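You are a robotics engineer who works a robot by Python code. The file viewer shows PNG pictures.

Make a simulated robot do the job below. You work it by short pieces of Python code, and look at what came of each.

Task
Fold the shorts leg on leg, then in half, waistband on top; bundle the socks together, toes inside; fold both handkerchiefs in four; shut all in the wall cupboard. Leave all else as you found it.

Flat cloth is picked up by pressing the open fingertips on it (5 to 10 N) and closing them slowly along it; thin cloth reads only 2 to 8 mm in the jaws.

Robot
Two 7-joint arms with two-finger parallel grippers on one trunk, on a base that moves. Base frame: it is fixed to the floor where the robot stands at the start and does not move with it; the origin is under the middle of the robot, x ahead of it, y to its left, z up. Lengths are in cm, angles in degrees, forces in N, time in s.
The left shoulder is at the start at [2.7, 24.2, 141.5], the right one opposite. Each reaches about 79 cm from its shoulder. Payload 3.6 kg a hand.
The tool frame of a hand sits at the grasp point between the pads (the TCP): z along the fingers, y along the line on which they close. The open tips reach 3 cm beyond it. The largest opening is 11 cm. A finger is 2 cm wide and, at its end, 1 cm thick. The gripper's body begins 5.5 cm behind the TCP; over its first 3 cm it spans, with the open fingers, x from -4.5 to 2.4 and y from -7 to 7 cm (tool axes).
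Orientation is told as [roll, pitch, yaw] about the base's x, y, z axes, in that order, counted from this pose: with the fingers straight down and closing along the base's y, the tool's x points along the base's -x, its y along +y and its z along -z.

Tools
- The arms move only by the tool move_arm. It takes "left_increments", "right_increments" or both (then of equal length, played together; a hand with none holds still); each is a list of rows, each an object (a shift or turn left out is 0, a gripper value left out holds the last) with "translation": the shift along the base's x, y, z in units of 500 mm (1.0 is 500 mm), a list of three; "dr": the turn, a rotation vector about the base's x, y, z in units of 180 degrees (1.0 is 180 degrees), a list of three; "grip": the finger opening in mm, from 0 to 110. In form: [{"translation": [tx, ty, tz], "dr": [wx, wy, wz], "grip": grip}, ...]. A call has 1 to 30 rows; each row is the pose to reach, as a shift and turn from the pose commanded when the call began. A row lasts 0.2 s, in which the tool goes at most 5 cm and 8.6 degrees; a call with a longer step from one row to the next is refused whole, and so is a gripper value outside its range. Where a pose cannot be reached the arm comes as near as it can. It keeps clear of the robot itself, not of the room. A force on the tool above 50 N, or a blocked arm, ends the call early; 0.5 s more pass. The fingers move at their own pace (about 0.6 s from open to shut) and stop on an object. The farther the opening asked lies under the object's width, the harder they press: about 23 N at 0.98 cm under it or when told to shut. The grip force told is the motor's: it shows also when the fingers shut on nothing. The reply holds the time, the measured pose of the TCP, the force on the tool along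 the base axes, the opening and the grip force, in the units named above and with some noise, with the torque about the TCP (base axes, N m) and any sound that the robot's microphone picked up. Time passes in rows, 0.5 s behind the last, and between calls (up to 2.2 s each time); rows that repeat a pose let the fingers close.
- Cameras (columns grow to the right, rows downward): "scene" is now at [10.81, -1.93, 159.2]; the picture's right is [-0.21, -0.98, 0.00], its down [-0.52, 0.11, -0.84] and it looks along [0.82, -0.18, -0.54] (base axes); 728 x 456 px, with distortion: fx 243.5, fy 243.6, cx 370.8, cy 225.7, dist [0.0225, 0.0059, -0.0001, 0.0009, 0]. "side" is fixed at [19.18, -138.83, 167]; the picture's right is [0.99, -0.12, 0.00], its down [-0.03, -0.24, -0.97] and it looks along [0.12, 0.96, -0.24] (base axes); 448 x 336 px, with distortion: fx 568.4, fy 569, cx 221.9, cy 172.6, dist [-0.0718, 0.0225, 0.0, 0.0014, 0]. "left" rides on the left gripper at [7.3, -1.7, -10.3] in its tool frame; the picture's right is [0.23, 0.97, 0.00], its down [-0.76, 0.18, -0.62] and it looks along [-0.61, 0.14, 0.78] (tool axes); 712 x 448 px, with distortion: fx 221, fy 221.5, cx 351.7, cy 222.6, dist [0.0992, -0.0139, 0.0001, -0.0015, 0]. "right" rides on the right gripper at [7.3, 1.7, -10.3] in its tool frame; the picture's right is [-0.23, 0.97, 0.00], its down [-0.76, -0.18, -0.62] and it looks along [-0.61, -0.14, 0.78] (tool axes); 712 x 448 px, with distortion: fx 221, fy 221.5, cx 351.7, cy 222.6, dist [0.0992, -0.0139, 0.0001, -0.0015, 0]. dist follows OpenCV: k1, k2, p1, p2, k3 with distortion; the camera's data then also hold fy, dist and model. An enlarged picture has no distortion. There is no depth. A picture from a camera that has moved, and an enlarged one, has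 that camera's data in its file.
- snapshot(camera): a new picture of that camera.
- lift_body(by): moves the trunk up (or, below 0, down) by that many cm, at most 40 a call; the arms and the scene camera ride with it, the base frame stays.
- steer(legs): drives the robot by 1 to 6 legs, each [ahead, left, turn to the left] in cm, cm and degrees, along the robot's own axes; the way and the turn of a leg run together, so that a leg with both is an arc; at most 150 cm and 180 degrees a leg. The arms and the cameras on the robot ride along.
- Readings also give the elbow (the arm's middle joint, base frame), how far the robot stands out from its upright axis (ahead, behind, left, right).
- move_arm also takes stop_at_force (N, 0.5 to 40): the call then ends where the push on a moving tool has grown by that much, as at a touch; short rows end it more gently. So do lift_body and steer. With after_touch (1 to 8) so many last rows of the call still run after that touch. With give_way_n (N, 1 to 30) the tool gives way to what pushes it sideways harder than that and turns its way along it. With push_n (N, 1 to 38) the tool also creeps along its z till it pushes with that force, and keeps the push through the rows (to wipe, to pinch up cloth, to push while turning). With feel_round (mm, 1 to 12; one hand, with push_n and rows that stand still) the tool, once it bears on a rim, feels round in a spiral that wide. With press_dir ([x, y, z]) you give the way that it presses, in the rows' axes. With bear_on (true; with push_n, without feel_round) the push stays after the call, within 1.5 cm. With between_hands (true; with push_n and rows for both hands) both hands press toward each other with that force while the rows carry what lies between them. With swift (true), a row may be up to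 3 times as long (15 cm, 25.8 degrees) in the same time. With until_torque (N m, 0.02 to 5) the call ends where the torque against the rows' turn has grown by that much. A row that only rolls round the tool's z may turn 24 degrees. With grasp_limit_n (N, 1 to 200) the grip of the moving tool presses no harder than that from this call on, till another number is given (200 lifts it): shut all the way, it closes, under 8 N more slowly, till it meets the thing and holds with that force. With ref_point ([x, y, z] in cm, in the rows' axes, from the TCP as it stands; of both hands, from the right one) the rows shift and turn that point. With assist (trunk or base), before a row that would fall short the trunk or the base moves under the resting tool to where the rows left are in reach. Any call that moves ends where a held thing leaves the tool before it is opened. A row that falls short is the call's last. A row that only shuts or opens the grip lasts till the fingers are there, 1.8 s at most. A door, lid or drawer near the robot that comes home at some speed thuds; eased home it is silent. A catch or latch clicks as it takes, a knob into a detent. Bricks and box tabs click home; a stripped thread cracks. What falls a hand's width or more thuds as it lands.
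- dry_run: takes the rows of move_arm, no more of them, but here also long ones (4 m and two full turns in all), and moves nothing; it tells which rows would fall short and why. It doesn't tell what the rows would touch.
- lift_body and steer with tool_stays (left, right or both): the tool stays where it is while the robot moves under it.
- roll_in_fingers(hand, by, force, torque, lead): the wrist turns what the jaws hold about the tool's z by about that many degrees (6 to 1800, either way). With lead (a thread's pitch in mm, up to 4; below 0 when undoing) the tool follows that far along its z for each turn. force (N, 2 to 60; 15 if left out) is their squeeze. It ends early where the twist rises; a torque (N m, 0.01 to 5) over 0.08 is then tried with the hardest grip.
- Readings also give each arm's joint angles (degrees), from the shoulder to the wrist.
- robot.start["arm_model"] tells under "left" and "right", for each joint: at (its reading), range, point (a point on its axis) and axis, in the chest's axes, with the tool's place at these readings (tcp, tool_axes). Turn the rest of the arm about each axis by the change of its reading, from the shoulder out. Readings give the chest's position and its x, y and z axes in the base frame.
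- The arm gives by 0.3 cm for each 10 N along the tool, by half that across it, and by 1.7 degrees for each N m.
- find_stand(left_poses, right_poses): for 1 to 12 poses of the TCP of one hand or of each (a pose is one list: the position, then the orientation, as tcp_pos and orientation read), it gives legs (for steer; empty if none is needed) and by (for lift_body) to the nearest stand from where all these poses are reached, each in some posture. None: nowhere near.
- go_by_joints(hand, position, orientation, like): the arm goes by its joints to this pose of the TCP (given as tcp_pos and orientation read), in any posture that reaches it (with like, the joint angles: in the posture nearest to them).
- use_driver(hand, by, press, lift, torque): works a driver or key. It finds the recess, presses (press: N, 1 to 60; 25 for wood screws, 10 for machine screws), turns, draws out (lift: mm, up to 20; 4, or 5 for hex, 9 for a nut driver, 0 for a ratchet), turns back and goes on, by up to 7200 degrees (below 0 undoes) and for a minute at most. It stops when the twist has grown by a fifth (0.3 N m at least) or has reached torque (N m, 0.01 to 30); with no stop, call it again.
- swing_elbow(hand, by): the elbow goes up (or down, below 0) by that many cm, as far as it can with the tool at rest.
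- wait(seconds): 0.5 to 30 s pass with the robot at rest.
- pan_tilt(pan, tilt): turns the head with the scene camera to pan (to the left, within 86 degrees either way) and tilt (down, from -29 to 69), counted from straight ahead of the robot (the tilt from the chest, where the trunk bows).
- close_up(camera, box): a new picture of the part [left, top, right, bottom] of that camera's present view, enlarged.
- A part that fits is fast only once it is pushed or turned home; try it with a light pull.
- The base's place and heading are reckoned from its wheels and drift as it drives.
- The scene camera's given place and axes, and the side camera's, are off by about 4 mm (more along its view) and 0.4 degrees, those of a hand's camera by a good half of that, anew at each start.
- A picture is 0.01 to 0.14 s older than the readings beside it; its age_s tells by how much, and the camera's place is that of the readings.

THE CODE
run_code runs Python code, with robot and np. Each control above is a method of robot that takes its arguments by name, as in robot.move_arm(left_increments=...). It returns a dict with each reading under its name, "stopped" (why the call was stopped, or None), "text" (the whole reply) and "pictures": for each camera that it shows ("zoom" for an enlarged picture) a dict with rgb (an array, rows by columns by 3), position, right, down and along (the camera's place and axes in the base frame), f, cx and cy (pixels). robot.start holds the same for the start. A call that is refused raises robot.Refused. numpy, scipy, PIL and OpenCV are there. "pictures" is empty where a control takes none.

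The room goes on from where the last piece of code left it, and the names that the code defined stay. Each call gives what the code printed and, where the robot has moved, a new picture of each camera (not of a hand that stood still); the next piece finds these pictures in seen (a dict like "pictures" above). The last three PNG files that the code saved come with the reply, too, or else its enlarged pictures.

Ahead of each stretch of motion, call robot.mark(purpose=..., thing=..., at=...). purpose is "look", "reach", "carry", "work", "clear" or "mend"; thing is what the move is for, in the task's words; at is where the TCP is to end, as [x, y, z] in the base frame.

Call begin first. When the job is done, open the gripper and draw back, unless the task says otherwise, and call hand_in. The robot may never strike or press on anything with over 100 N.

Request:
begin()

```text
The code runs in /workdir/runs/start0.
time_s: 0.0
left_tcp_pos: [46.76, 15.04, 144.18]
left_orientation: [-0.1, -0.4, 0.2]
left_ft_force: [0.0, 0.0, 0.0]
left_torque: [0.0, 0.0, 0.0]
left_width: 10.99
left_grip_force: 0.0
left_joint angles: [122.4, 27.3, -97.9, 79.7, 160.6, -126.3, 98.0]
left_elbow: [27.7, 35.89, 156.2]
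right_tcp_pos: [31.05, -16.51, 151.77]
right_orientation: [0.2, -0.5, -0.1]
right_ft_force: [0.0, 0.0, 0.0]
right_torque: [0.0, 0.0, 0.0]
right_width: 10.99
right_grip_force: 0.0
right_joint angles: [133.1, 38.9, -84.5, 104.7, -103.7, 141.5, -160.1]
right_elbow: [21.91, -41.51, 159.09]
trunk travel left (down, up): [-52.8, 23.5]
robot x, y, heading: [0.15, 0.04, -0.0]
stands out: [52.0, 29.0, 43.0, 48.0]
chest position: [0.78, -0.02, 141.5]
chest axes: [[0.9998, 0.0, -0.0201], [0.0, 1.0, 0.0], [0.0201, 0.0, 0.9998]]
head pan, tilt: [-12.3, 32.5]
at 0 s; pictures: scene, right, left, side
```

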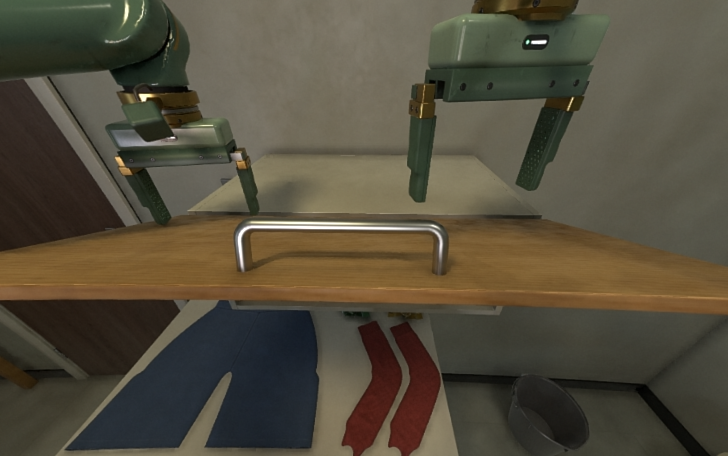

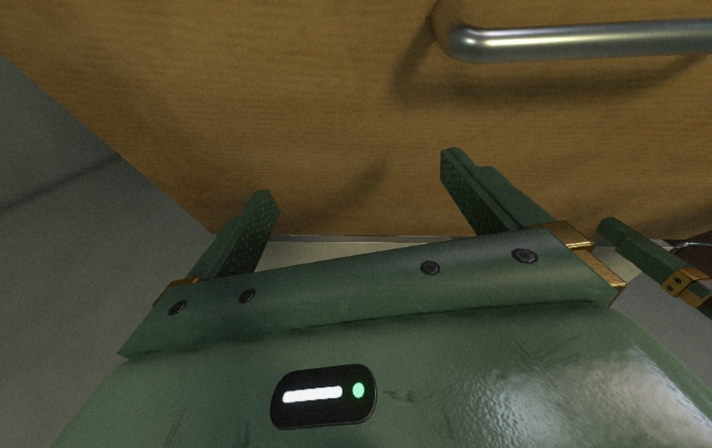

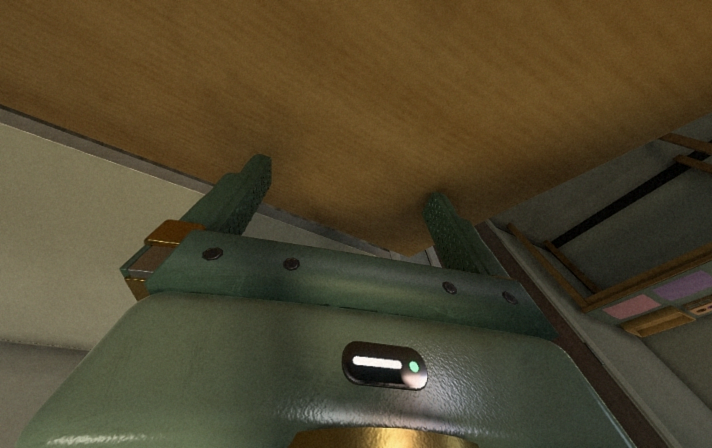

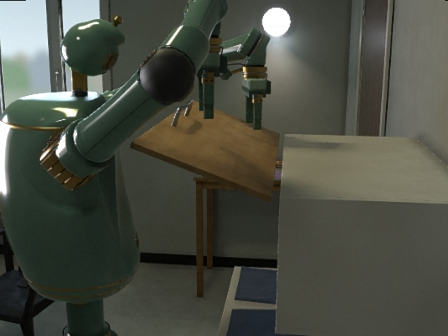

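```python
import json, os
from PIL import Image
print(robot.start.keys())
for k,v in robot.start['pictures'].items():
    print(k, {kk:(vv if kk!='rgb' else vv.shape) for kk,vv in v.items()})
print(json.dumps(robot.start['arm_model'], default=lambda o: np.array(o).tolist()))
print(robot.start['text'])
r=robot.close_up(camera='side', box=[112,80,448,336])
r=robot.close_up(camera='scene', box=[40,256,480,456])
print(r['text'])
print(os.getcwd(), os.listdir('.'))
```

```text
dict_keys(['stopped', 'text', 'time_s', 'left_tcp_pos', 'left_orientation', 'left_ft_force', 'left_torque', 'left_width', 'left_grip_force', 'left_joint angles', 'left_elbow', 'right_tcp_pos', 'right_orientation', 'right_ft_force', 'right_torque', 'right_width', 'right_grip_force', 'right_joint angles', 'right_elbow', 'trunk travel left (down, up)', 'robot x, y, heading', 'stands out', 'chest position', 'chest axes', 'head pan, tilt', 'pictures', 'arm_model'])
scene {'position': array([ 10.81,  -1.93, 159.2 ]), 'right': array([-2.127e-01, -9.771e-01,  1.000e-04]), 'down': array([-0.5247,  0.1142, -0.8436]), 'along': array([ 0.8243, -0.1795, -0.537 ]), 'f': 243.5, 'cx': 370.8, 'cy': 225.7, 'fy': 243.6, 'dist': array([ 0.0225,  0.0059, -0.0001,  0.0009,  0.    ]), 'model': 'radial', 'age_s': 0.033, 'rgb': (456, 728, 3)}
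right {'position': array([ 23.7 , -14.74, 161.98]), 'right': array([0.2297, 0.9733, 0.0044]), 'down': array([ 0.7556, -0.1812,  0.6296]), 'along': array([ 0.6135, -0.1412, -0.777 ]), 'f': 221.0, 'cx': 351.7, 'cy': 222.6, 'fy': 221.5, 'dist': array([ 0.0992, -0.0139,  0.0001, -0.0015,  0.    ]), 'model': 'radial', 'age_s': 0.043, 'rgb': (448, 712, 3)}
left {'position': array([ 39.46,  13.39, 154.54]), 'right': array([-0.2305,  0.9731, -0.0037]), 'down': array([0.7569, 0.1818, 0.6277]), 'along': array([ 0.6115,  0.1418, -0.7784]), 'f': 221.0, 'cx': 351.7, 'cy': 222.6, 'fy': 221.5, 'dist': array([ 0.0992, -0.0139,  0.0001, -0.0015,  0.    ]), 'model': 'radial', 'age_s': 0.056, 'rgb': (448, 712, 3)}
side {'position': array([  19.18, -138.83,  167.  ]), 'right': array([ 0.9927, -0.1206,  0.    ]), 'down': array([-0.0293, -0.2408, -0.9701]), 'along': array([ 0.117 ,  0.9631, -0.2425]), 'f': 568.4, 'cx': 221.9, 'cy': 172.6, 'fy': 569.0, 'dist': array([-0.0718,  0.0225,  0.    ,  0.0014,  0.    ]), 'model': 'radial', 'age_s': 0.055, 'rgb': (336, 448, 3)}
{"left": {"at": [122.4, 27.28, -97.86, 79.72, 160.63, -126.3, 98.03], "range": [[-66.0, 170.0], [-23.0, 147.0], [-147.0, 147.0], [2.0, 144.0], [-164.0, 164.0], [-164.0, 164.0], [-172.0, 172.0]], "point": [[1.94, 17.37, 0.02], [1.94, 24.17, 0.02], [8.96, 28.46, 4.48], [26.68, 35.91, 15.27], [33.97, 30.45, 18.51], [45.39, 15.09, 22.64], [45.54, 15.07, 17.14]], "axis": [[0.0, -1.0, 0.0], [-0.5362, 0.0, 0.8441], [-0.7503, -0.4583, -0.4765], [0.4782, 0.1215, -0.8698], [-0.5831, 0.7845, -0.211], [-0.8709, 0.1184, 0.4769], [-0.0266, 0.0021, 0.9996]], "slides": [false, false, false, false, false, false, false], "tcp": [45.9, 15.05, 3.65], "tool_axes": [[-0.9996, -0.0042, -0.0266], [-0.0041, 1.0, -0.0022], [0.0266, -0.0021, -0.9996]]}, "right":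 {"at": [133.06, 38.94, -84.52, 104.68, -103.72, 141.5, -160.06], "range": [[-66.0, 170.0], [-23.0, 147.0], [-147.0, 147.0], [2.0, 144.0], [-164.0, 164.0], [-164.0, 164.0], [-172.0, 172.0]], "point": [[1.94, -17.36, 0.03], [1.94, -24.17, 0.03], [7.26, -30.05, 5.0], [20.81, -41.52, 18.05], [24.87, -34.35, 23.11], [29.47, -16.56, 29.89], [29.62, -16.54, 24.39]], "axis": [[0.0, -1.0, 0.0], [0.6831, 0.0, -0.7303], [0.5681, -0.6284, 0.5313], [-0.7238, -0.0743, 0.686], [0.2349, 0.9083, 0.3461], [-0.2796, 0.8159, -0.5061], [0.0289, 0.0029, -0.9996]], "slides": [false, false, false, false, false, false, false], "tcp": [30.01, -16.5, 10.9], "tool_axes": [[-0.9996, 0.0015, -0.0289], [0.0014, 1.0, 0.0029], [0.0289, 0.0029, -0.9996]]}}
time_s: 0.0
left_tcp_pos: [46.76, 15.04, 144.18]
left_orientation: [-0.1, -0.4, 0.2]
left_ft_force: [0.0, 0.0, 0.0]
left_torque: [0.0, 0.0, 0.0]
left_width: 10.99
left_grip_force: 0.0
left_joint angles: [122.4, 27.3, -97.9, 79.7, 160.6, -126.3, 98.0]
left_elbow: [27.7, 35.89, 156.2]
right_tcp_pos: [31.05, -16.51, 151.77]
right_orientation: [0.2, -0.5, -0.1]
right_ft_force: [0.0, 0.0, 0.0]
right_torque: [0.0, 0.0, 0.0]
right_width: 10.99
right_grip_force: 0.0
right_joint angles: [133.1, 38.9, -84.5, 104.7, -103.7, 141.5, -160.1]
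right_elbow: [21.91, -41.51, 159.09]
trunk travel left (down, up): [-52.8, 23.5]
robot x, y, heading: [0.15, 0.04, -0.0]
stands out: [52.0, 29.0, 43.0, 48.0]
chest position: [0.78, -0.02, 141.5]
chest axes: [[0.9998, 0.0, -0.0201], [0.0, 1.0, 0.0], [0.0201, 0.0, 0.9998]]
head pan, tilt: [-12.3, 32.5]
1.72 times; it has an f, cx and cy of its own
/workdir/runs/start0 ['now.json', '.link', '.new', '.mark', '.shown', 'printed.txt', 'pics']
at 0 s; pictures: 002_zoom.png, 003_zoom.png
```

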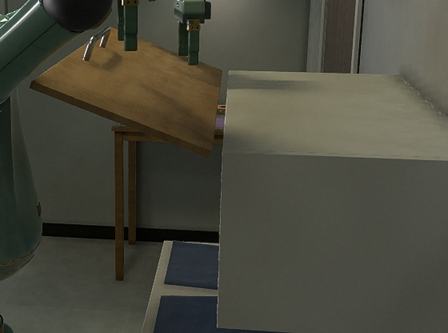

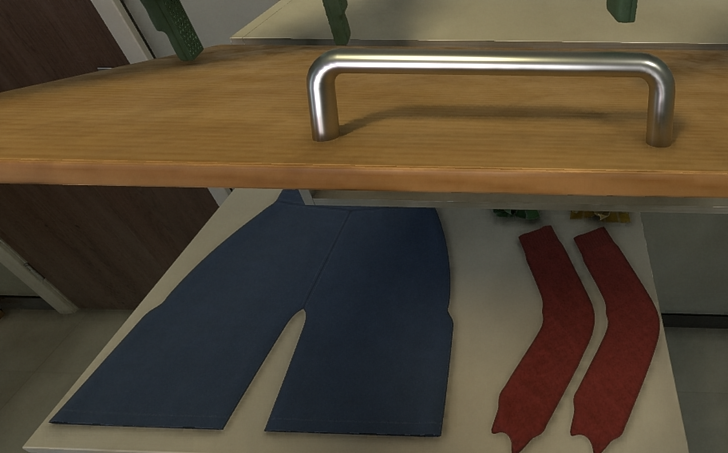

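```python
import cv2
from scipy.spatial.transform import Rotation as Rot
np.set_printoptions(precision=2, suppress=True, linewidth=160)
def KD(p):
    K=np.array([[p['f'],0,p['cx']],[0,p.get('fy',p['f']),p['cy']],[0,0,1.]])
    d=np.array(p.get('dist',np.zeros(5)) if p.get('dist',None) is not None else np.zeros(5),float)
    return K,d
def Rc(p):
    R=np.array([p['right'],p['down'],p['along']],float)
    U,S,Vt=np.linalg.svd(R); return U@Vt
def ray(p,u,v):
    K,d=KD(p)
    xy=cv2.undistortPointsIter(np.array([[[u,v]]],float),K,d,None,None,(cv2.TERM_CRITERIA_COUNT|cv2.TERM_CRITERIA_EPS,100,1e-9))[0,0]
    r=Rc(p).T@np.array([xy[0],xy[1],1.]); return np.array(p['position'],float), r/np.linalg.norm(r)
def onz(p,u,v,z):
    o,r=ray(p,u,v); return o+r*(z-o[2])/r[2]
def onplane(p,u,v,P0,n):
    o,r=ray(p,u,v); n=np.array(n,float); return o+r*((np.array(P0)-o)@n)/(r@n)
def proj(p,P):
    K,d=KD(p); P=np.atleast_2d(np.array(P,float))
    c=(P-np.array(p['position']))@Rc(p).T
    uv,_=cv2.projectPoints(c.reshape(-1,1,3),np.zeros(3),np.zeros(3),K,d)
    return uv.reshape(-1,2)
def tri(*obs):
    A=np.zeros((3,3));b=np.zeros(3);rs=[]
    for p,u,v in obs:
        o,r=ray(p,u,v);M=np.eye(3)-np.outer(r,r);A+=M;b+=M@o;rs.append((o,M))
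    X=np.linalg.solve(A,b)
    return X,[round(float(np.linalg.norm(M@(X-o))),2) for o,M in rs]
def save(p,name,scale=1,box=None):
    im=Image.fromarray(np.asarray(p['rgb'] if isinstance(p,dict) else p).astype(np.uint8))
    if box: im=im.crop(box)
    if scale!=1: im=im.resize((int(im.width*scale),int(im.height*scale)),Image.LANCZOS)
    im.save(name)
S0=robot.start['pictures']
sc,sd,lc,rc=S0['scene'],S0['side'],S0['left'],S0['right']
save(sd,'a.png',3); save(sc,'b.png',2)
```

```text
at 0 s; pictures: a.png, b.png
```

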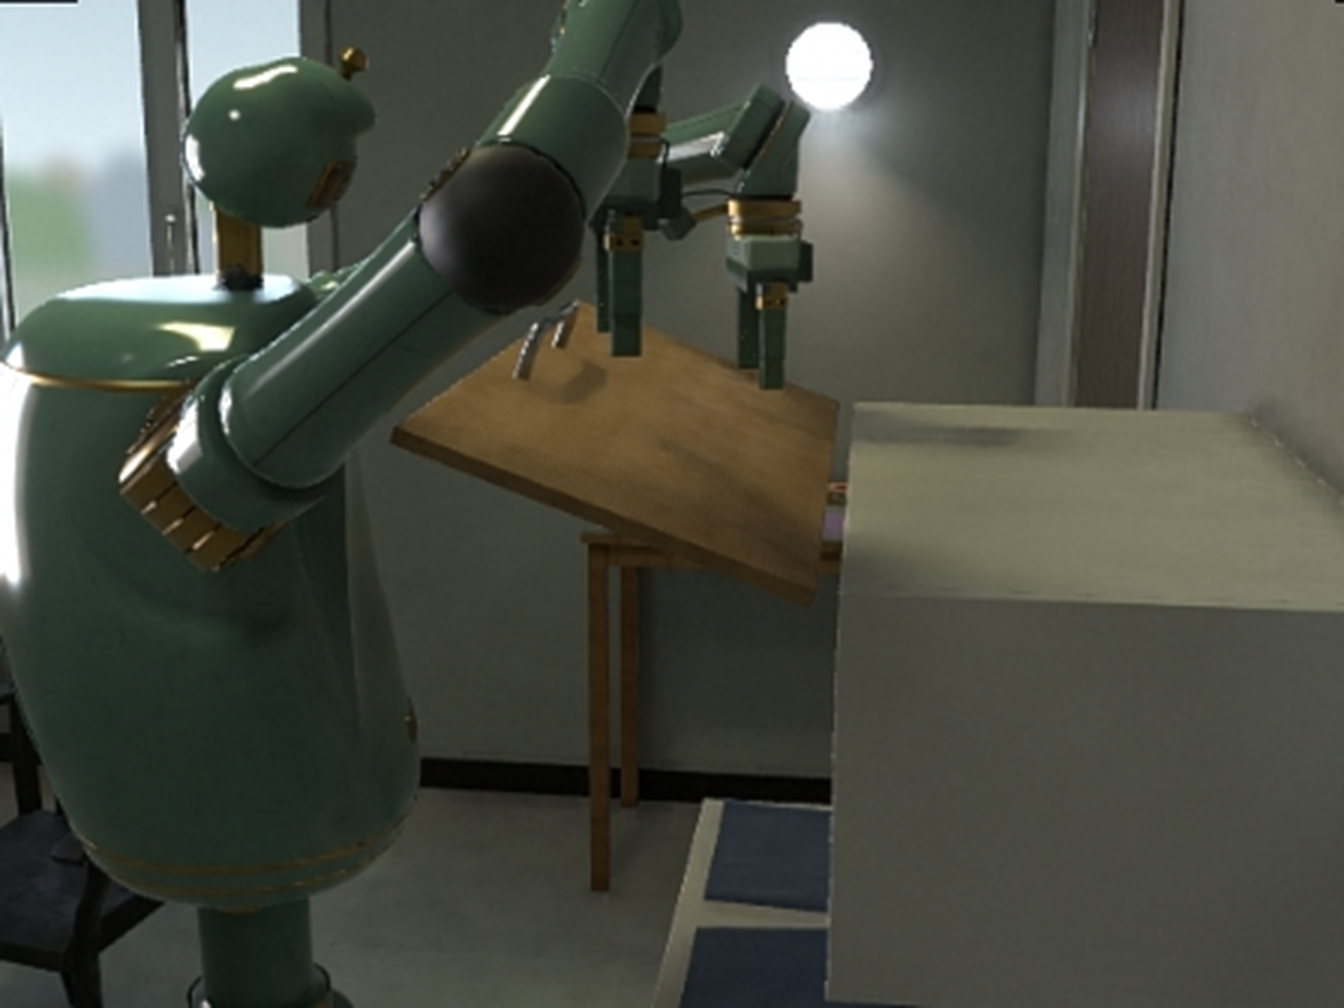

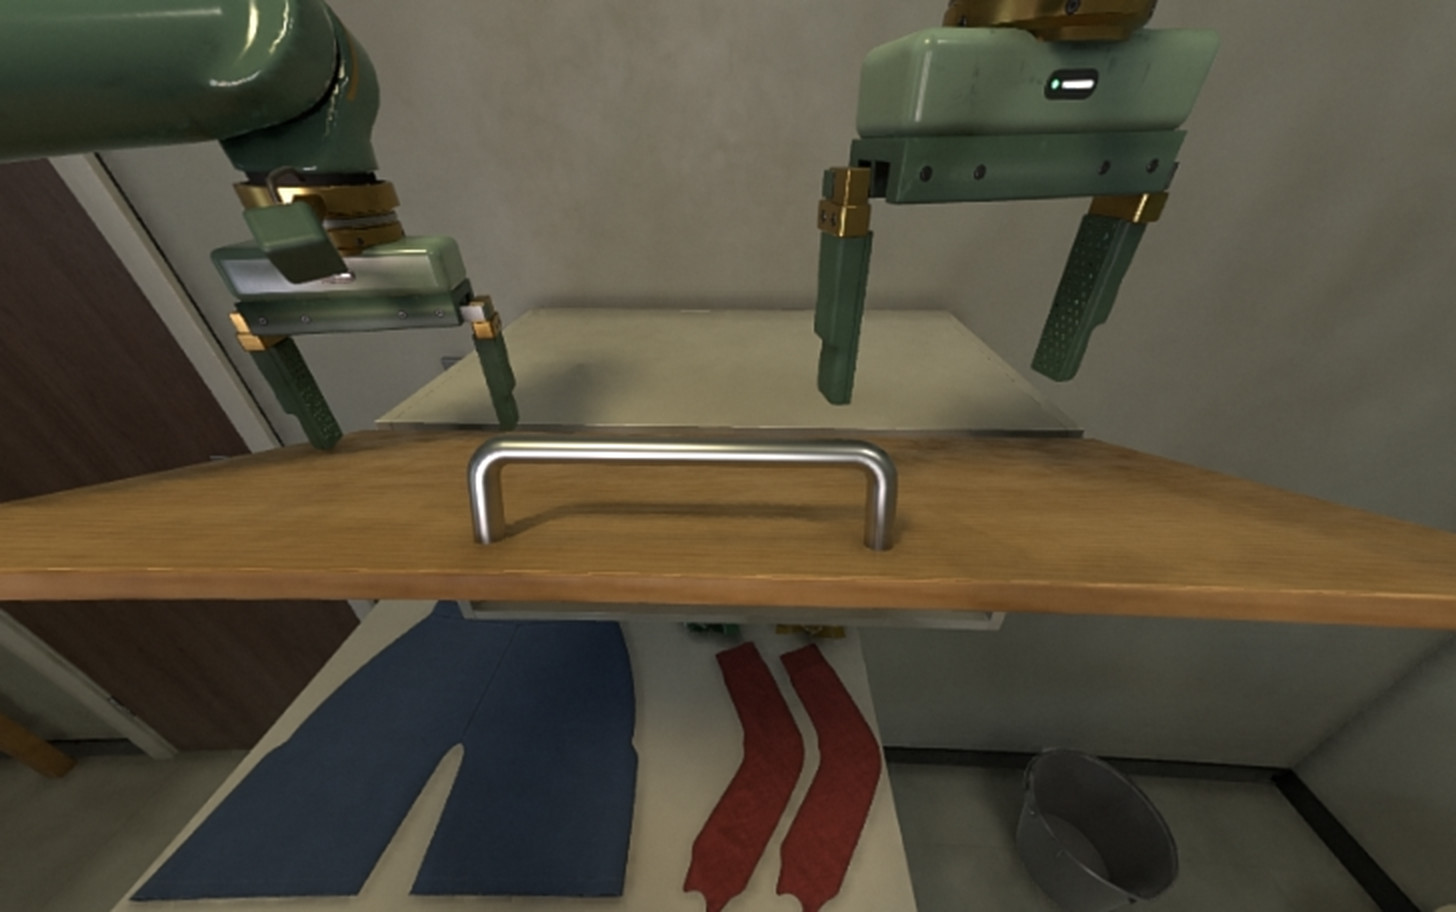

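```python
def T(name,a,b): 
    X,e=tri((sc,a[0]/2-.25,a[1]/2-.25),(sd,b[0]/3-.33,b[1]/3-.33)); print(name,X,e); return X
T('top FL',(377,421),(853,403))
T('top FR',(1083,431),(840,594))
T('top BL',(529,310),(1250,414))
T('bot FR',(1000,629),(828,1000))
T('shorts LL',(133,899),(722,802))
T('shorts Lin',(358,893),(706,899))
T('shorts Rin',(412,893),(696,928))
T('handle L foot',(487,541),(559,346))
T('handle R foot',(879,547),(521,378))
T('flap hinge R',(1090,438),(817,590))
print(onz(sc,1280/2,770/2,0), onz(sc,885/2,762/2,0), onz(sc,1100/2,850/2,0))
r=robot.close_up(camera='scene', box=[310,280,470,380])
r=robot.close_up(camera='scene', box=[320,380,480,456])
r=robot.close_up(camera='scene', box=[160,280,320,380])
```

```text
top FL [ 57.11  22.55 137.31] [0.19, 0.19]
top FR [ 41.91 -40.06 136.98] [0.05, 0.05]
top BL [ 94.67  14.77 136.65] [0.41, 0.41]
bot FR [ 41.84 -40.45 109.37] [0.05, 0.05]
shorts LL [51.73 67.88 76.24] [0.11, 0.11]
shorts Lin [45.68 41.71 75.47] [0.07, 0.07]
shorts Rin [43.75 34.91 75.48] [0.15, 0.15]
handle L foot [ 27.29   4.9  145.97] [0.25, 0.25]
handle R foot [ 23.56 -10.16 145.88] [0.12, 0.12]
flap hinge R [ 40.57 -39.48 137.11] [0.06, 0.06]
[  51.7  -172.22    0.  ] [ 75.22 -60.26   0.  ] [  44.9 -105.5   -0. ]
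at 0 s; pictures: 004_zoom.png, 005_zoom.png, 006_zoom.png
```

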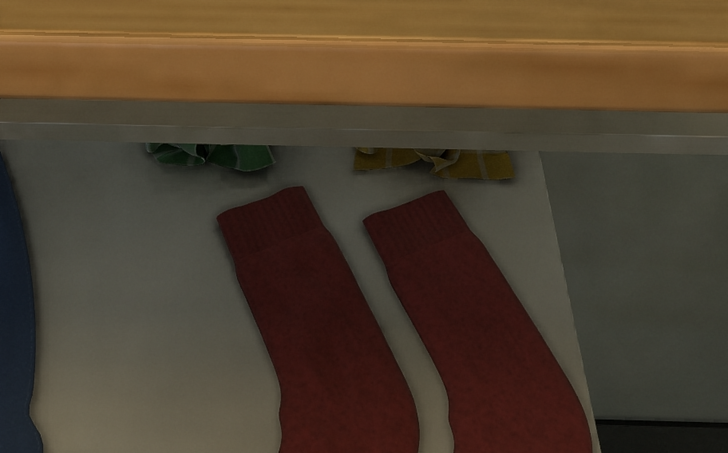

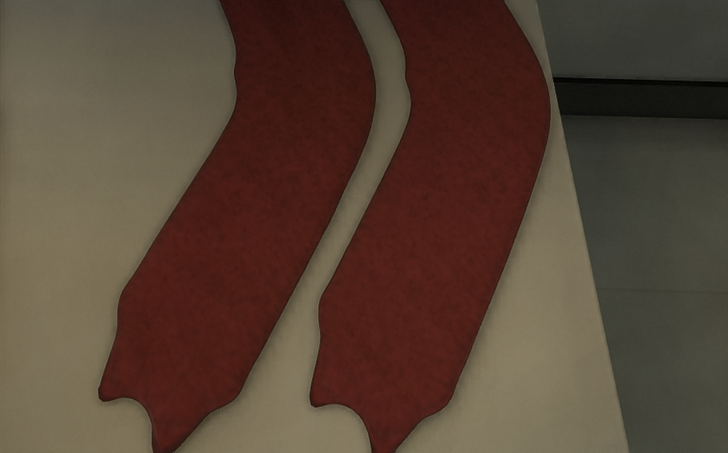

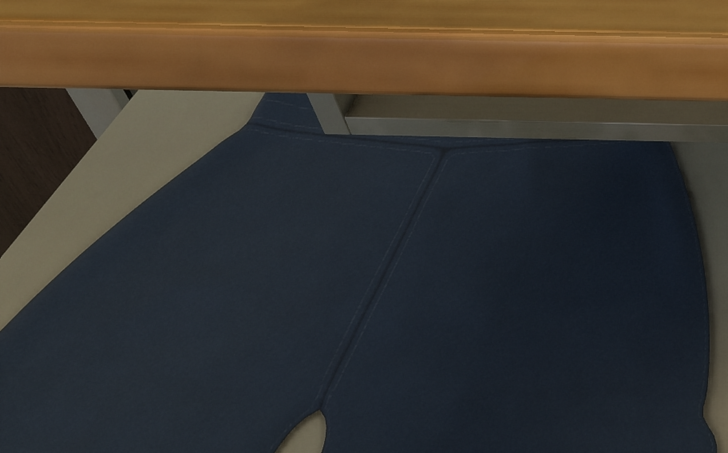

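```python
th=np.radians(-13.6)
U=np.array([np.cos(th),np.sin(th),0]);V=np.array([-np.sin(th),np.cos(th),0]);Z=np.array([0,0,1.])
RW=np.array([U,V,Z]).T   # room->base
def b2r(P): return np.asarray(P,float)@RW
def r2b(P): return np.asarray(P,float)@RW.T
robot.mark(purpose='look',thing='table and floor around',at=[46.8,15,144.2])
r=robot.pan_tilt(pan=60,tilt=55)
print(r['text'])
p1=robot.snapshot(camera='scene')['pictures']['scene']; save(p1,'a.png',2)
```

```text
time_s: 1.8
left_tcp_pos: [46.79, 15.07, 144.19]
left_orientation: [-0.1, -0.3, 0.2]
left_ft_force: [0.3, 0.1, -0.1]
left_torque: [-0.02, 0.04, 0.0]
left_width: 10.99
left_grip_force: 0.1
left_joint angles: [122.4, 27.3, -97.9, 79.6, 160.7, -126.3, 98.0]
left_elbow: [27.7, 35.89, 156.2]
right_tcp_pos: [31.02, -16.49, 151.74]
right_orientation: [0.2, -0.5, -0.1]
right_ft_force: [0.1, -0.3, 0.0]
right_torque: [0.04, 0.01, 0.01]
right_width: 10.99
right_grip_force: 0.1
right_joint angles: [133.0, 38.9, -84.4, 104.8, -103.7, 141.5, -159.9]
right_elbow: [22.0, -41.49, 159.09]
trunk travel left (down, up): [-52.8, 23.5]
robot x, y, heading: [0.15, 0.04, -0.0]
stands out: [52.0, 29.0, 43.0, 48.0]
chest position: [0.77, -0.02, 141.5]
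chest axes: [[0.9998, 0.0, -0.0201], [0.0, 1.0, 0.0], [0.0201, 0.0, 0.9998]]
head pan, tilt: [60.1, 55.1]
at 2 s; pictures: scene, side, a.png
```

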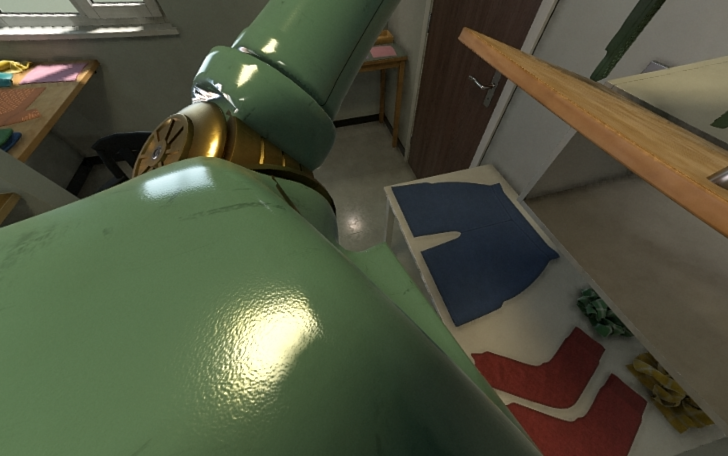

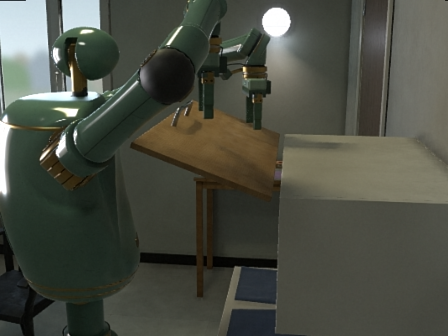

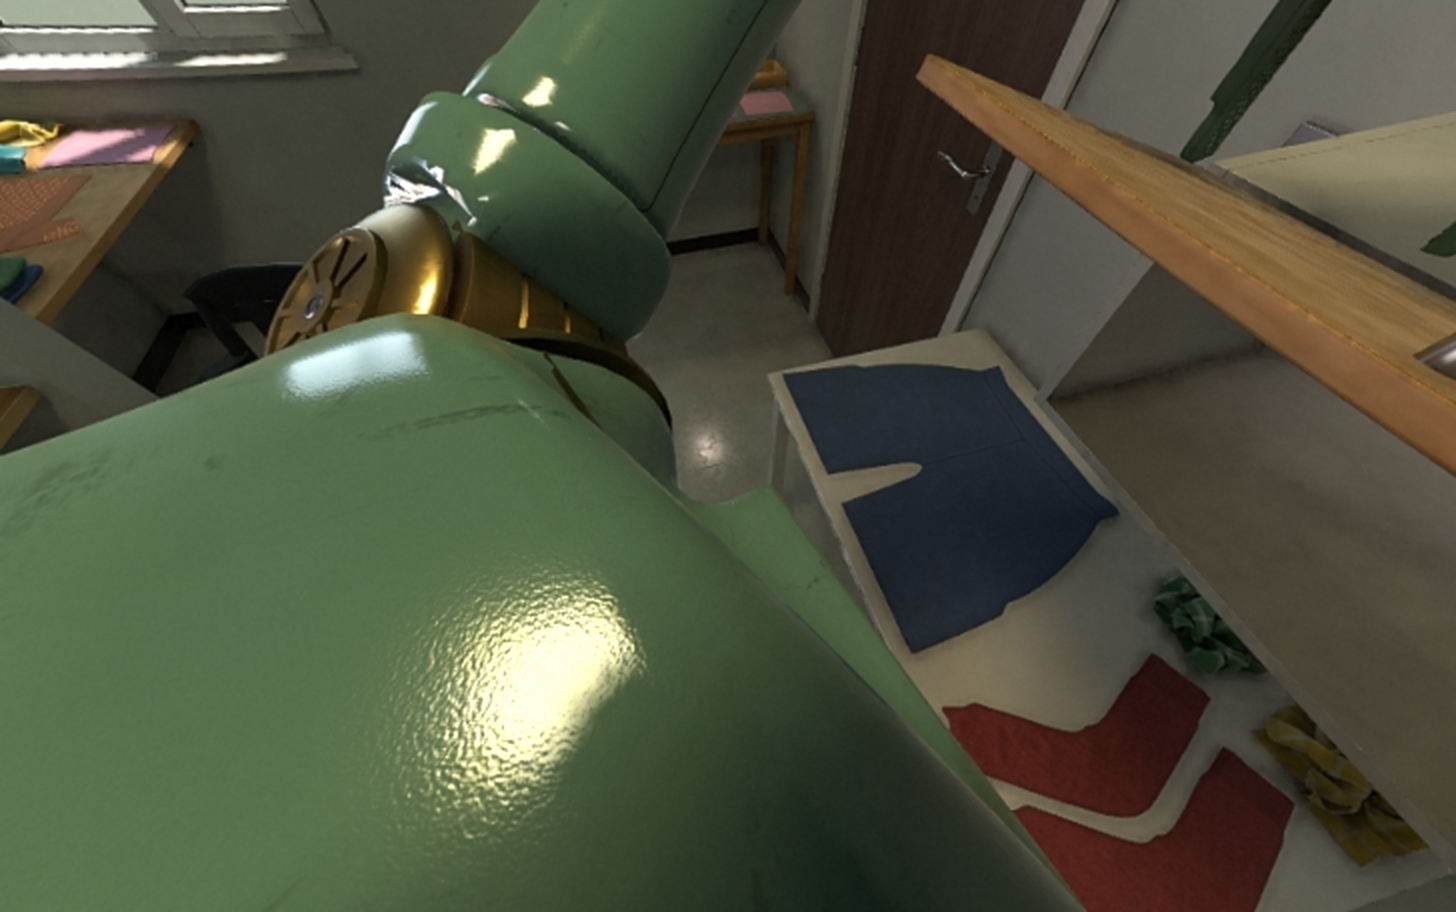

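```python
def q(p,u,v,z,s=2): return b2r(onz(p,(u+.5)/s-.5,(v+.5)/s-.5,z))
print(p1['position'])
for n,a,b in [('LL',(133,899),(783,375)),('Lin',(358,893),(829,474)),('Rin',(412,893),(843,504)),('RR',(621,895),(914,653)),('crotch',(460,744),(921,468)),('cuff1',(716,654),(1153,654)),('cuff2',(815,643),(1293,804))]:
    X,e=tri((sc,a[0]/2-.25,a[1]/2-.25),(p1,b[0]/2-.25,b[1]/2-.25)); print(n,b2r(X),e)
for n,(u,v) in dict(tFL=(768,375),tBL=(984,328),LL=(783,375),Lin=(829,474),Rin=(843,504),RR=(914,653),cr=(921,468),wL=(1000,367),wR=(1118,514),g1=(1165,578),g2=(1262,672),y1=(1290,706),y2=(1425,848),y3=(1365,866),y4=(1256,732),tf=(900,660)).items(): print(n,q(p1,u,v,75.3))
print('bench',q(p1,195,122,90),q(p1,50,320,90),q(p1,195,122,75),q(p1,50,320,75),'corner',q(p1,175,335,0), 'chair',q(p1,190,290,80))
print('table right', q(sc,915,905,75.3),q(sc,860,635,75.3))
r=robot.close_up(camera='scene', box=[540,270,728,456])
r=robot.close_up(camera='scene', box=[370,150,590,340])
```

```text
[  5.6    6.3  155.94]
LL [35.13 80.51 73.88] [0.06, 0.06]
Lin [35.05 52.35 73.86] [0.12, 0.12]
Rin [34.95 45.19 74.04] [0.15, 0.15]
RR [34.39 17.12 75.86] [0.16, 0.16]
crotch [53.35 48.71 73.79] [0.02, 0.02]
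cuff1 [71.49  7.36 72.92] [0.12, 0.12]
cuff2 [ 74.91 -12.7   72.38] [0.13, 0.13]
tFL [31.36 80.28 75.3 ]
tBL [86.46 80.24 75.3 ]
LL [34.62 79.32 75.3 ]
Lin [34.58 51.68 75.3 ]
Rin [34.57 44.76 75.3 ]
RR [34.71 17.32 75.3 ]
cr [52.42 47.93 75.3 ]
wL [82.71 67.64 75.3 ]
wR [81.7  28.96 75.3 ]
g1 [80.54 16.83 75.3 ]
g2 [82.81  1.35 75.3 ]
y1 [82.52 -3.12 75.3 ]
y2 [ 83.22 -18.66  75.3 ]
y3 [ 74.89 -18.39  75.3 ]
y4 [75.24 -4.52 75.3 ]
tf [32.15 16.99 75.3 ]
bench [-101.79  206.88   90.  ] [-100.74  117.88   90.  ] [-125.84  252.25   75.  ] [-124.55  143.     75.  ] corner [-192.21  245.07    0.  ] chair [-93.45 139.85  80.  ]
table right [ 34.5  -21.05  75.3 ] [ 74.75 -21.57  75.3 ]
at 2 s; pictures: 010_zoom.png, 011_zoom.png
```

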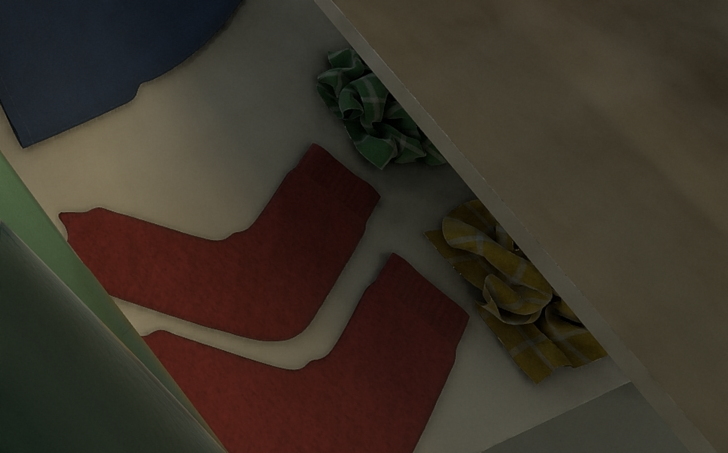

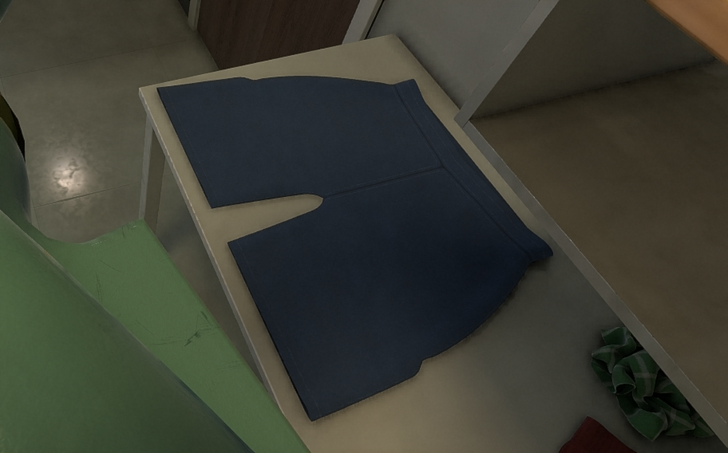

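```python
from scipy.optimize import least_squares
AM=robot.start['arm_model']
def fk(h,qd,full=False):
    m=AM[h]; R=np.eye(3); t=np.zeros(3); pts=[]; axs=[]
    for i in range(7):
        a=np.array(m['axis'][i],float);a/=np.linalg.norm(a);p=np.array(m['point'][i],float)
        pts.append(R@p+t); axs.append(R@a)
        ang=np.radians(qd[i]-m['at'][i]); Kx=np.array([[0,-a[2],a[1]],[a[2],0,-a[0]],[-a[1],a[0],0]])
        Ri=np.eye(3)+np.sin(ang)*Kx+(1-np.cos(ang))*Kx@Kx
        t=R@(p-Ri@p)+t; R=R@Ri
    P=R@np.array(m['tcp'])+t; Rt=R@np.array(m['tool_axes']).T
    return (P,Rt,np.array(pts),np.array(axs)) if full else (P,Rt)
R0=np.array([[-1,0,0],[0,1,0],[0,0,-1.]]).T
def o2R(o): return Rot.from_euler('xyz',o,degrees=True).as_matrix()@R0
def R2o(R): return Rot.from_matrix(R@R0.T).as_euler('xyz',degrees=True)
def ik(h,P,R,q0,w=0.002,elb=None,marg=3):
    rg=np.array(AM[h]['range']); lo=rg[:,0]+marg; hi=rg[:,1]-marg
    q0=np.clip(np.array(q0,float),lo+.01,hi-.01)
    def f(qq):
        p,r,pts,_=fk(h,qq,True)
        e=[p-P,30*Rot.from_matrix(r@R.T).as_rotvec(),w*(qq-q0)]
        if elb is not None: e.append(0.02*(pts[3]-elb))
        return np.concatenate(e)
    s=least_squares(f,q0,bounds=(lo,hi),max_nfev=60)
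    return s.x,np.linalg.norm(s.fun[:6])
def ortho(p,u0,u1,v0,v1,z=75.3,s=10,grid=5,gain=1.0,name=None,pts=None):
    us=np.arange(u1,u0,-1/s); vs=np.arange(v1,v0,-1/s)
    VV,UU=np.meshgrid(vs,us); P=r2b(np.stack([UU,VV,np.full_like(UU,z)],-1).reshape(-1,3))
    K,d=KD(p); c=(P-np.array(p['position']))@Rc(p).T
    x=c[:,0]/c[:,2];y=c[:,1]/c[:,2];r2=x*x+y*y
    k=1+d[0]*r2+d[1]*r2**2+d[4]*r2**3
    xd=x*k+2*d[2]*x*y+d[3]*(r2+2*x*x); yd=y*k+d[2]*(r2+2*y*y)+2*d[3]*x*y
    mx=(K[0,0]*xd+K[0,2]); my=(K[1,1]*yd+K[1,2]); bad=(c[:,2]<=0)|(r2>4.5); mx[bad]=-10
    im=cv2.remap(np.asarray(p['rgb']).astype(np.uint8),mx.reshape(UU.shape).astype(np.float32),my.reshape(UU.shape).astype(np.float32),cv2.INTER_CUBIC)
    im=(255*np.clip((im/255.)*gain,0,1)**0.8).astype(np.uint8)
    raw=im.copy()
    if grid:
        ov=im.copy()
        for a in np.arange(np.ceil(u0/grid)*grid,u1,grid):
            yy=int(round((u1-a)*s)); cv2.line(ov,(0,yy),(im.shape[1],yy),(255,255,255),1)
        for a in np.arange(np.ceil(v0/grid)*grid,v1,grid):
            xx=int(round((v1-a)*s)); cv2.line(ov,(xx,0),(xx,im.shape[0]),(255,255,255),1)
        im=cv2.addWeighted(ov,.18,im,.82,0)
        for a in np.arange(np.ceil(u0/grid)*grid,u1,grid): cv2.putText(im,'%g'%a,(2,int((u1-a)*s)-2),0,.4,(255,255,0),1)
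        for a in np.arange(np.ceil(v0/grid)*grid,v1,grid): cv2.putText(im,'%g'%a,(int((v1-a)*s)+2,12),0,.4,(0,255,255),1)
    if pts is not None:
        for a in pts: cv2.circle(im,(int((v1-a[1])*s),int((u1-a[0])*s)),4,(255,0,255),1)
    if name: Image.fromarray(im).save(name)
    return raw
z=robot.close_up(camera='scene', box=[370,150,590,340])['pictures']['zoom']
ortho(z,28,90,8,85,s=12,gain=1.6,name='a.png')
ortho(p1,28,90,-25,85,s=10,gain=1.6,name='b.png')
for h in ['left','right']:
    P,R,pts,ax=fk(h,[0,0,0,2,0,0,0],True); print(h,P,pts,R)
```

```text
left [  3.64  24.19 -79.06] [[  1.94  17.37   0.02]
 [  1.94  24.17   0.02]
 [  1.94  24.17  -9.34]
 [  4.86  24.18 -31.19]
 [  2.28  24.17 -40.5 ]
 [  2.97  24.17 -60.07]
 [  3.17  24.18 -65.57]] [[-1.    0.    0.04]
 [ 0.    1.    0.  ]
 [-0.04  0.   -1.  ]]
right [  3.64 -24.16 -79.04] [[  1.94 -17.36   0.03]
 [  1.94 -24.17   0.03]
 [  1.94 -24.17  -9.33]
 [  4.86 -24.16 -31.17]
 [  2.27 -24.16 -40.48]
 [  2.96 -24.16 -60.06]
 [  3.16 -24.16 -65.55]] [[-1.   -0.    0.04]
 [-0.    1.    0.  ]
 [-0.04  0.   -1.  ]]
at 2 s; pictures: a.png, b.png
```

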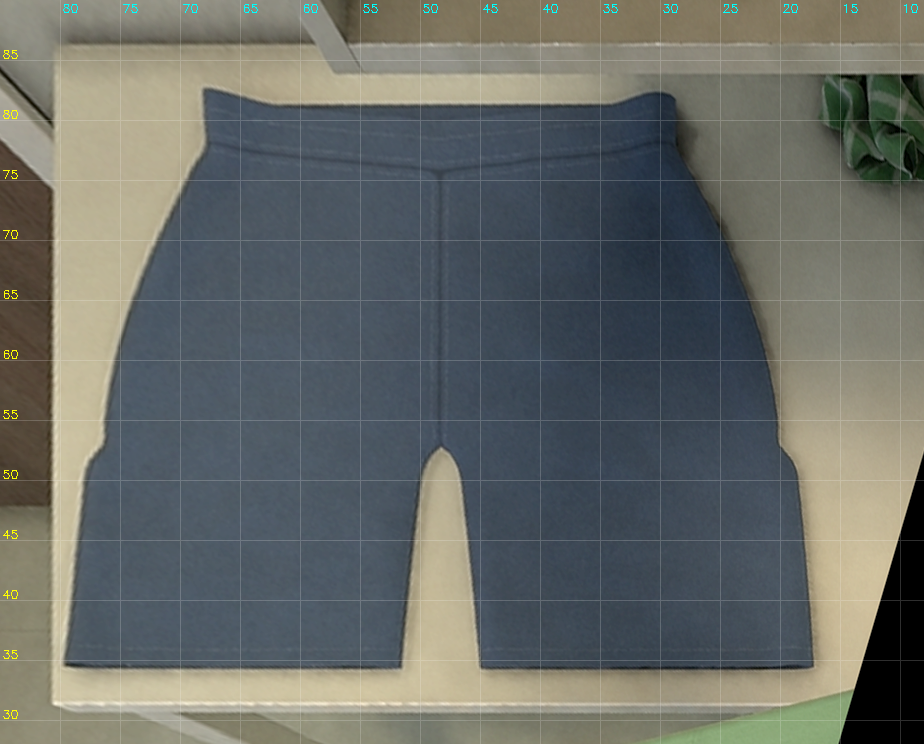

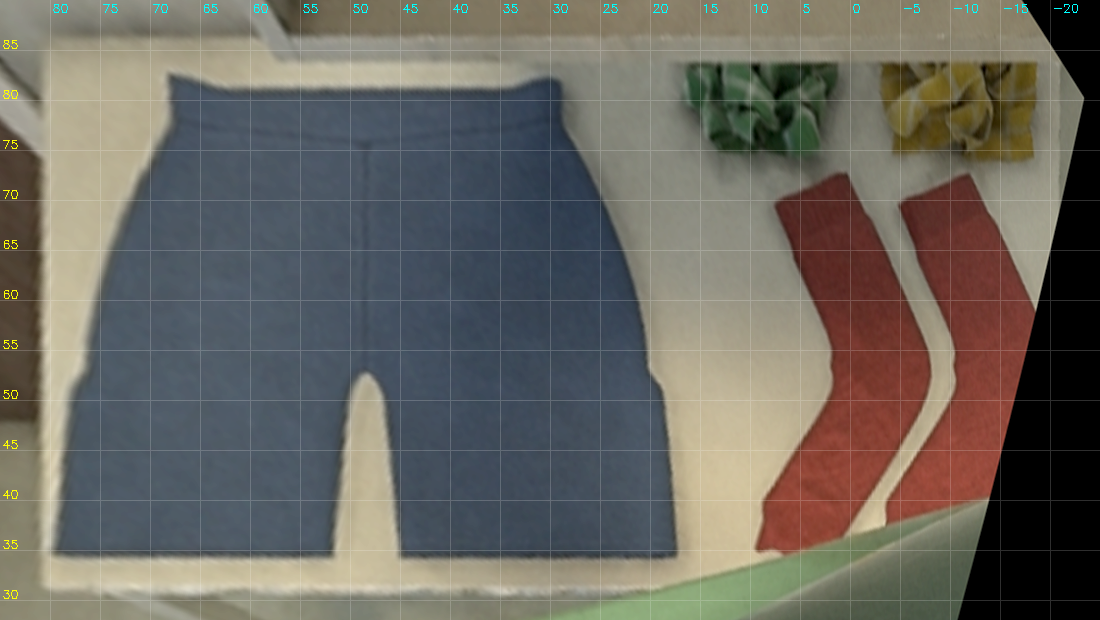

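```python
for n,(a,b) in dict(belly=(419,760),belly2=(400,600),chest=(345,440),bot=(260,905),botfront=(380,860),colF=(312,940),colB=(200,940),headF=(375,120),headTop=(290,58),headB=(184,150),flapR=(393,437),flapL=(578,300)).items():
    y=0 if not n.startswith('flap') else None
    if y is not None: print(n,onplane(sd,a/3,b/3,[0,0,0],[0,1,0]))
    else: print(n,b2r(onplane(sd,a/3,b/3,r2b([0,-29 if n=='flapR' else 35.4,0]),V)))
def Rr(yaw=0,tilt=0,tdir=0):
    """tool rotation in ROOM frame: yaw about vertical from the reference pose, then fingers leaned by tilt toward horizontal direction tdir (deg, 0=+u, 90=+v)"""
    d=np.array([np.cos(np.radians(tdir)),np.sin(np.radians(tdir)),0]); ax=np.cross([0,0,-1.],d)
    return Rot.from_rotvec(ax*np.radians(tilt)).as_matrix()@Rot.from_euler('z',yaw,degrees=True).as_matrix()@R0
def chestR(hd): return Rot.from_euler('z',hd,degrees=True).as_matrix()@Rot.from_euler('y',1.15,degrees=True).as_matrix()
def ikroom(h,P,R,stand,q0,**k):
    u,v,hd,zc=stand; C=chestR(hd); c=np.array([u+.6,v,zc])
    qq,e=ik(h,C.T@(np.array(P)-c),C.T@R,q0,**k)
    _,_,pts,_=fk(h,qq,True)
    return qq,e,pts@C.T+c
rng=np.random.default_rng(0)
def allsol(h,P,R,stand,n=30):
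    rg=np.array(AM[h]['range']); out=[]
    for i in range(n):
        q0=rng.uniform(rg[:,0],rg[:,1])*0.8
        q0[:4]=[rng.uniform(0,90),rng.uniform(5,60),rng.uniform(-60,30),rng.uniform(30,110)]
        qq,e,pts=ikroom(h,P,R,stand,q0)
        if e<0.2: out.append((qq,pts))
    return out
for h,sg in [('left',1),('right',-1)]:
    for qq,pts in allsol(h,[50,48+sg*12,78],Rr(0),(10,48,0,118),10): print(h,qq.round(),pts[3].round())
```

```text
belly [ 14.58   0.   111.16]
belly2 [ 13.53   0.   125.6 ]
chest [  9.57  -0.   139.4 ]
bot [ 0.21  0.   98.18]
botfront [ 10.83   0.   101.95]
colF [ 4.52  0.   94.55]
colB [-5.21  0.   95.08]
headF [ 12.96   0.   165.  ]
headTop [  6.56   0.   169.79]
headB [ -1.98   0.   162.84]
flapR [ 22.3  -29.   146.16]
flapL [ 23.18  35.4  147.11]
left [ 14. -20.  -3.  96. 106. 141. 126.] [22. 61. 90.]
left [ 16.  -9. -14.  96. 116. 146. 135.] [23. 67. 89.]
left [ 14. -20.  -3.  96. 106. 141. 126.] [22. 61. 90.]
left [  75.   28. -108.   96. -130.   79. -129.] [ 40.  84. 109.]
left [ 14. -20.  -3.  96. 106. 141. 126.] [22. 61. 90.]
left [  47.   28.  -70.   96.   87. -110.   97.] [34. 84. 99.]
left [  56.   29.  -82.   96.   90. -100.   97.] [ 36.  85. 102.]
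right [ 61.  30. -89.  96.  91. -95.  97.] [ 37.  11. 104.]
right [  59.   30.  -86.   96. -149.   97. -142.] [ 37.  11. 103.]
right [ 14. -20.  -3.  96. 106. 141. 126.] [22. 35. 90.]
right [  53.   29.  -78.   96.   89. -103.   97.] [ 36.  11. 101.]
right [  14.  -20.   -3.   96.   35. -141.   55.] [22. 35. 90.]
right [  23.    8.  -32.   96.   74. -141.   89.] [26. 21. 90.]
right [  54.   29.  -79.   96.   89. -103.   97.] [ 36.  11. 101.]
right [  99.   11. -144.   96.  -96.   43. -113.] [ 44.  19. 120.]
right [  50.   28.  -74.   96.   88. -107.   97.] [ 35.  12. 100.]
right [  14.  -20.   -3.   96.   34. -141.   55.] [22. 35. 90.]
at 2 s; pictures: none, as the robot has not moved
```

```python
from scipy.spatial.transform import Slerp
from scipy.interpolate import PchipInterpolator
OFF=np.zeros(3)
def setroom(thd,off):
    global th,U,V,RW,OFF
    th=np.radians(thd);U=np.array([np.cos(th),np.sin(th),0]);V=np.array([-np.sin(th),np.cos(th),0]);RW=np.array([U,V,Z]).T;OFF=np.array(off,float)
def b2r(P): return np.asarray(P,float)@RW+OFF
def r2b(P): return (np.asarray(P,float)-OFF)@RW.T
last=dict(r if 'left_tcp_pos' in r else robot.start)
def upd(r):
    for k,v in r.items():
        if k!='pictures': last[k]=v
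    return r
def pose(h): return b2r(last[h+'_tcp_pos']), RW.T@o2R(last[h+'_orientation'])
def stand():
    x,y,hd=last['robot x, y, heading']; p=b2r([x,y,0]); return p[0],p[1],hd-np.degrees(th),last['chest position'][2]
def show(r=None,hands=('left','right')):
    if r is not None and r.get('stopped'): print('STOPPED:',r['stopped'])
    if r is not None:
        for l in r['text'].split('\n'):
            if not l.startswith(('left_','right_','time_s','trunk','robot x','stands','chest','head')): print('  >',l)
    for h in hands:
        P,R=pose(h); print(h,'P',P,'z',R[:,2],'y',R[:,1],'w',last[h+'_width'],'gf',last[h+'_grip_force'],'F',np.array(last[h+'_ft_force'])@RW,'\n   q',last[h+'_joint angles'],'elb',b2r(last[h+'_elbow']))
    print('stand',np.array(stand()),'t',last['time_s'])
def interp(h,wps,n,P0=None,R0_=None):
    """wps: list of (frac or None,P,R,grip); smooth path through them, n rows"""
    if P0 is None: P0,R0_=pose(h)
    Ps=[P0];Rs=[R0_];Gs=[None];fr=[0]
    for w in wps:
        fr.append(w[0]);Ps.append(Ps[-1] if w[1] is None else np.array(w[1],float));Rs.append(Rs[-1] if w[2] is None else w[2]);Gs.append(w[3] if len(w)>3 else None)
    fr=np.array(fr,float);fr/=fr[-1]
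    f=PchipInterpolator(fr,np.array(Ps),axis=0) if len(fr)>2 else (lambda t: Ps[0]+(Ps[1]-Ps[0])*t)
    sl=Slerp(fr,Rot.from_matrix(np.array(Rs)))
    out=[]
    for i in range(1,n+1):
        t=i/n; t=0.65*t+0.35*(3*t*t-2*t**3); t=min(t,1.)
        k=min(max(int(np.searchsorted(fr,t-1e-9)),1),len(fr)-1)
        g=Gs[k]
        if g is not None and Gs[k-1] is not None: g=Gs[k-1]+(g-Gs[k-1])*(t-fr[k-1])/(fr[k]-fr[k-1])
        out.append((np.array(f(t)),sl([t]).as_matrix()[0],g))
    return out
def torows(h,poses):
    P0,R0_=pose(h); rows=[]
    for P,R,g in poses:
        d={'translation':(RW@(P-P0)/50).tolist(),'dr':(RW@Rot.from_matrix(R@R0_.T).as_rotvec()/np.pi).tolist()}
        if g is not None: d['grip']=float(np.clip(g,0,110))
        rows.append(d)
    return rows
def steps(h,poses):
    P,R=pose(h);a=b=0
    for P1,R1,g in poses:
        a=max(a,np.linalg.norm(P1-P));b=max(b,np.degrees(Rot.from_matrix(R1@R.T).magnitude()));P,R=P1,R1
    return a,b
def plan(left=None,right=None,step=3.5,ang=7.5,n=None):
    W={h:w for h,w in (('left',left),('right',right)) if w}
    for m in ([n] if n else range(1,31)):
        ps={h:interp(h,w,m) for h,w in W.items()}
        s=[steps(h,p) for h,p in ps.items()]
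        if all(a<=step and b<=ang for a,b in s): break
    if any(a>4.95 or b>8.5 for a,b in s): print('too long',s)
    return ps
def args(ps): return {h+'_increments':torows(h,p) for h,p in ps.items()}
def dry(ps):
    r=robot.dry_run(**args(ps)); print('DRY',len(list(ps.values())[0]),r['text']); return r
def run(ps,quiet=False,**k):
    r=upd(robot.move_arm(**args(ps),**k))
    if not quiet or r.get('stopped'): show(r,tuple(ps))
    return r
def mark(purpose,thing,P): robot.mark(purpose=purpose,thing=thing,at=[round(float(x),1) for x in r2b(P)])
def legto(u,v,hd):
    su,sv,sh,_=stand(); d=np.array([u-su,v-sv]); dh=hd-sh
    a=np.radians(sh+dh/2); k=1 if abs(dh)<1e-3 else np.radians(dh/2)/np.sin(np.radians(dh/2))
    return [float(k*(d[0]*np.cos(a)+d[1]*np.sin(a))),float(k*(-d[0]*np.sin(a)+d[1]*np.cos(a))),float(dh)]
show()
PL,RL=pose('left');PR,RR=pose('right')
ps=plan(left=[(.5,PL+[-2,0,8],None),(1,b2r([33,17,155]),None)],right=[(1,b2r([31,-17,155.5]),None)])
dry(ps)
for pl,pr in [([76,30,78],[38,20,78])]:
    print(robot.find_stand(left_poses=[list(r2b(pl))+list(R2o(RW@Rr(0,25,0)))],right_poses=[list(r2b(pr))+list(R2o(RW@Rr(0)))])['text'])
```

```text
left P [ 41.91  25.61 144.18] z [ 0.01 -0.   -1.  ] y [-0.24  0.97 -0.  ] w 10.99 gf 0.0 F [0. 0. 0.] 
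   q [122.4, 27.3, -97.9, 79.7, 160.6, -126.3, 98.0] elb [ 18.48  41.4  156.2 ]
right P [ 34.06  -8.75 151.77] z [ 0.01  0.01 -1.  ] y [-0.23  0.97  0.  ] w 10.99 gf 0.0 F [0. 0. 0.] 
   q [133.1, 38.9, -84.5, 104.7, -103.7, 141.5, -160.1] elb [ 31.06 -35.19 159.09]
stand [  0.14   0.07  13.6  141.5 ] t 0.0
DRY 9 left hand would fall short: row 2, 3, 4, 5, 6, 7, 8, 9 (row 2: joint 5 at its end (1 is at the shoulder); short by 1.7 cm and 0.0 degrees; another posture of the arm reaches the last pose; with assist the robot looks for a place from which the rows are in reach)
legs: [[15.0, 0.0, 0.0], [0.0, 0.0, -15.0]]
by: -30.0
at 2 s; pictures: scene, side
```

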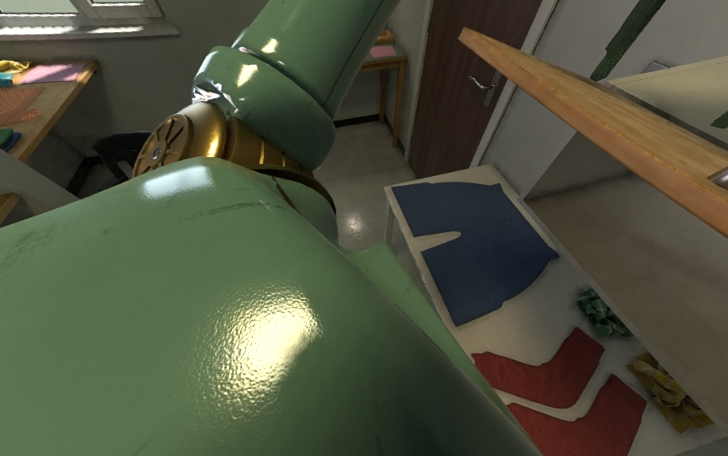

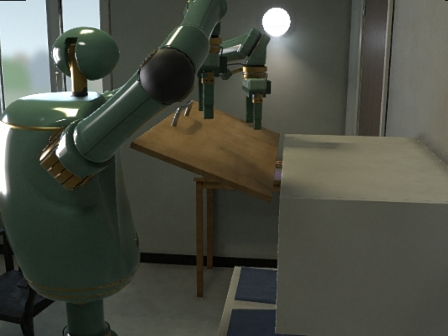

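```python
mark('reach','shorts',[16,30,153])
r=upd(robot.pan_tilt(pan=0,tilt=50))
r=upd(robot.lift_body(by=9)); show(r)
lg=legto(-34,28,-15); print(lg)
r=upd(robot.steer(legs=[lg])); show(r)
```

```text
left P [ 41.96  25.6  153.13] z [ 0.01 -0.   -1.  ] y [-0.24  0.97 -0.  ] w 10.99 gf 0.0 F [ 0.09 -0.39  0.  ] 
   q [127.0, 25.5, -107.4, 78.4, 161.9, -118.6, 89.8] elb [ 17.2   40.26 167.4 ]
right P [ 34.12  -8.75 160.68] z [ 0.01  0.   -1.  ] y [-0.23  0.97  0.  ] w 10.99 gf 0.1 F [ 0.75 -0.13 -0.2 ] 
   q [137.6, 38.8, -92.4, 104.0, -97.0, 134.6, -159.3] elb [ 29.14 -35.55 169.7 ]
stand [  0.14   0.07  13.6  150.55] t 5.2
[-34.83554432447997, 27.7943820861945, -28.6]
left P [ 14.62  30.47 153.19] z [ 0. -0. -1.] y [ 0.25  0.97 -0.  ] w 10.99 gf 0.1 F [ 0.02 -0.1   0.1 ] 
   q [126.9, 25.5, -107.4, 78.2, 162.0, -118.6, 89.8] elb [ -0.04  55.03 167.39]
right P [ -8.64   3.99 160.77] z [ 0.01 -0.   -1.  ] y [0.26 0.97 0.  ] w 10.99 gf 0.0 F [ 0.09 -0.39 -0.5 ] 
   q [137.7, 38.8, -92.4, 103.9, -97.1, 134.7, -159.4] elb [-25.66 -17.31 169.71]
stand [-34.21  27.62 -14.7  150.57] t 9.1
at 9 s; pictures: scene, right, left, side
```

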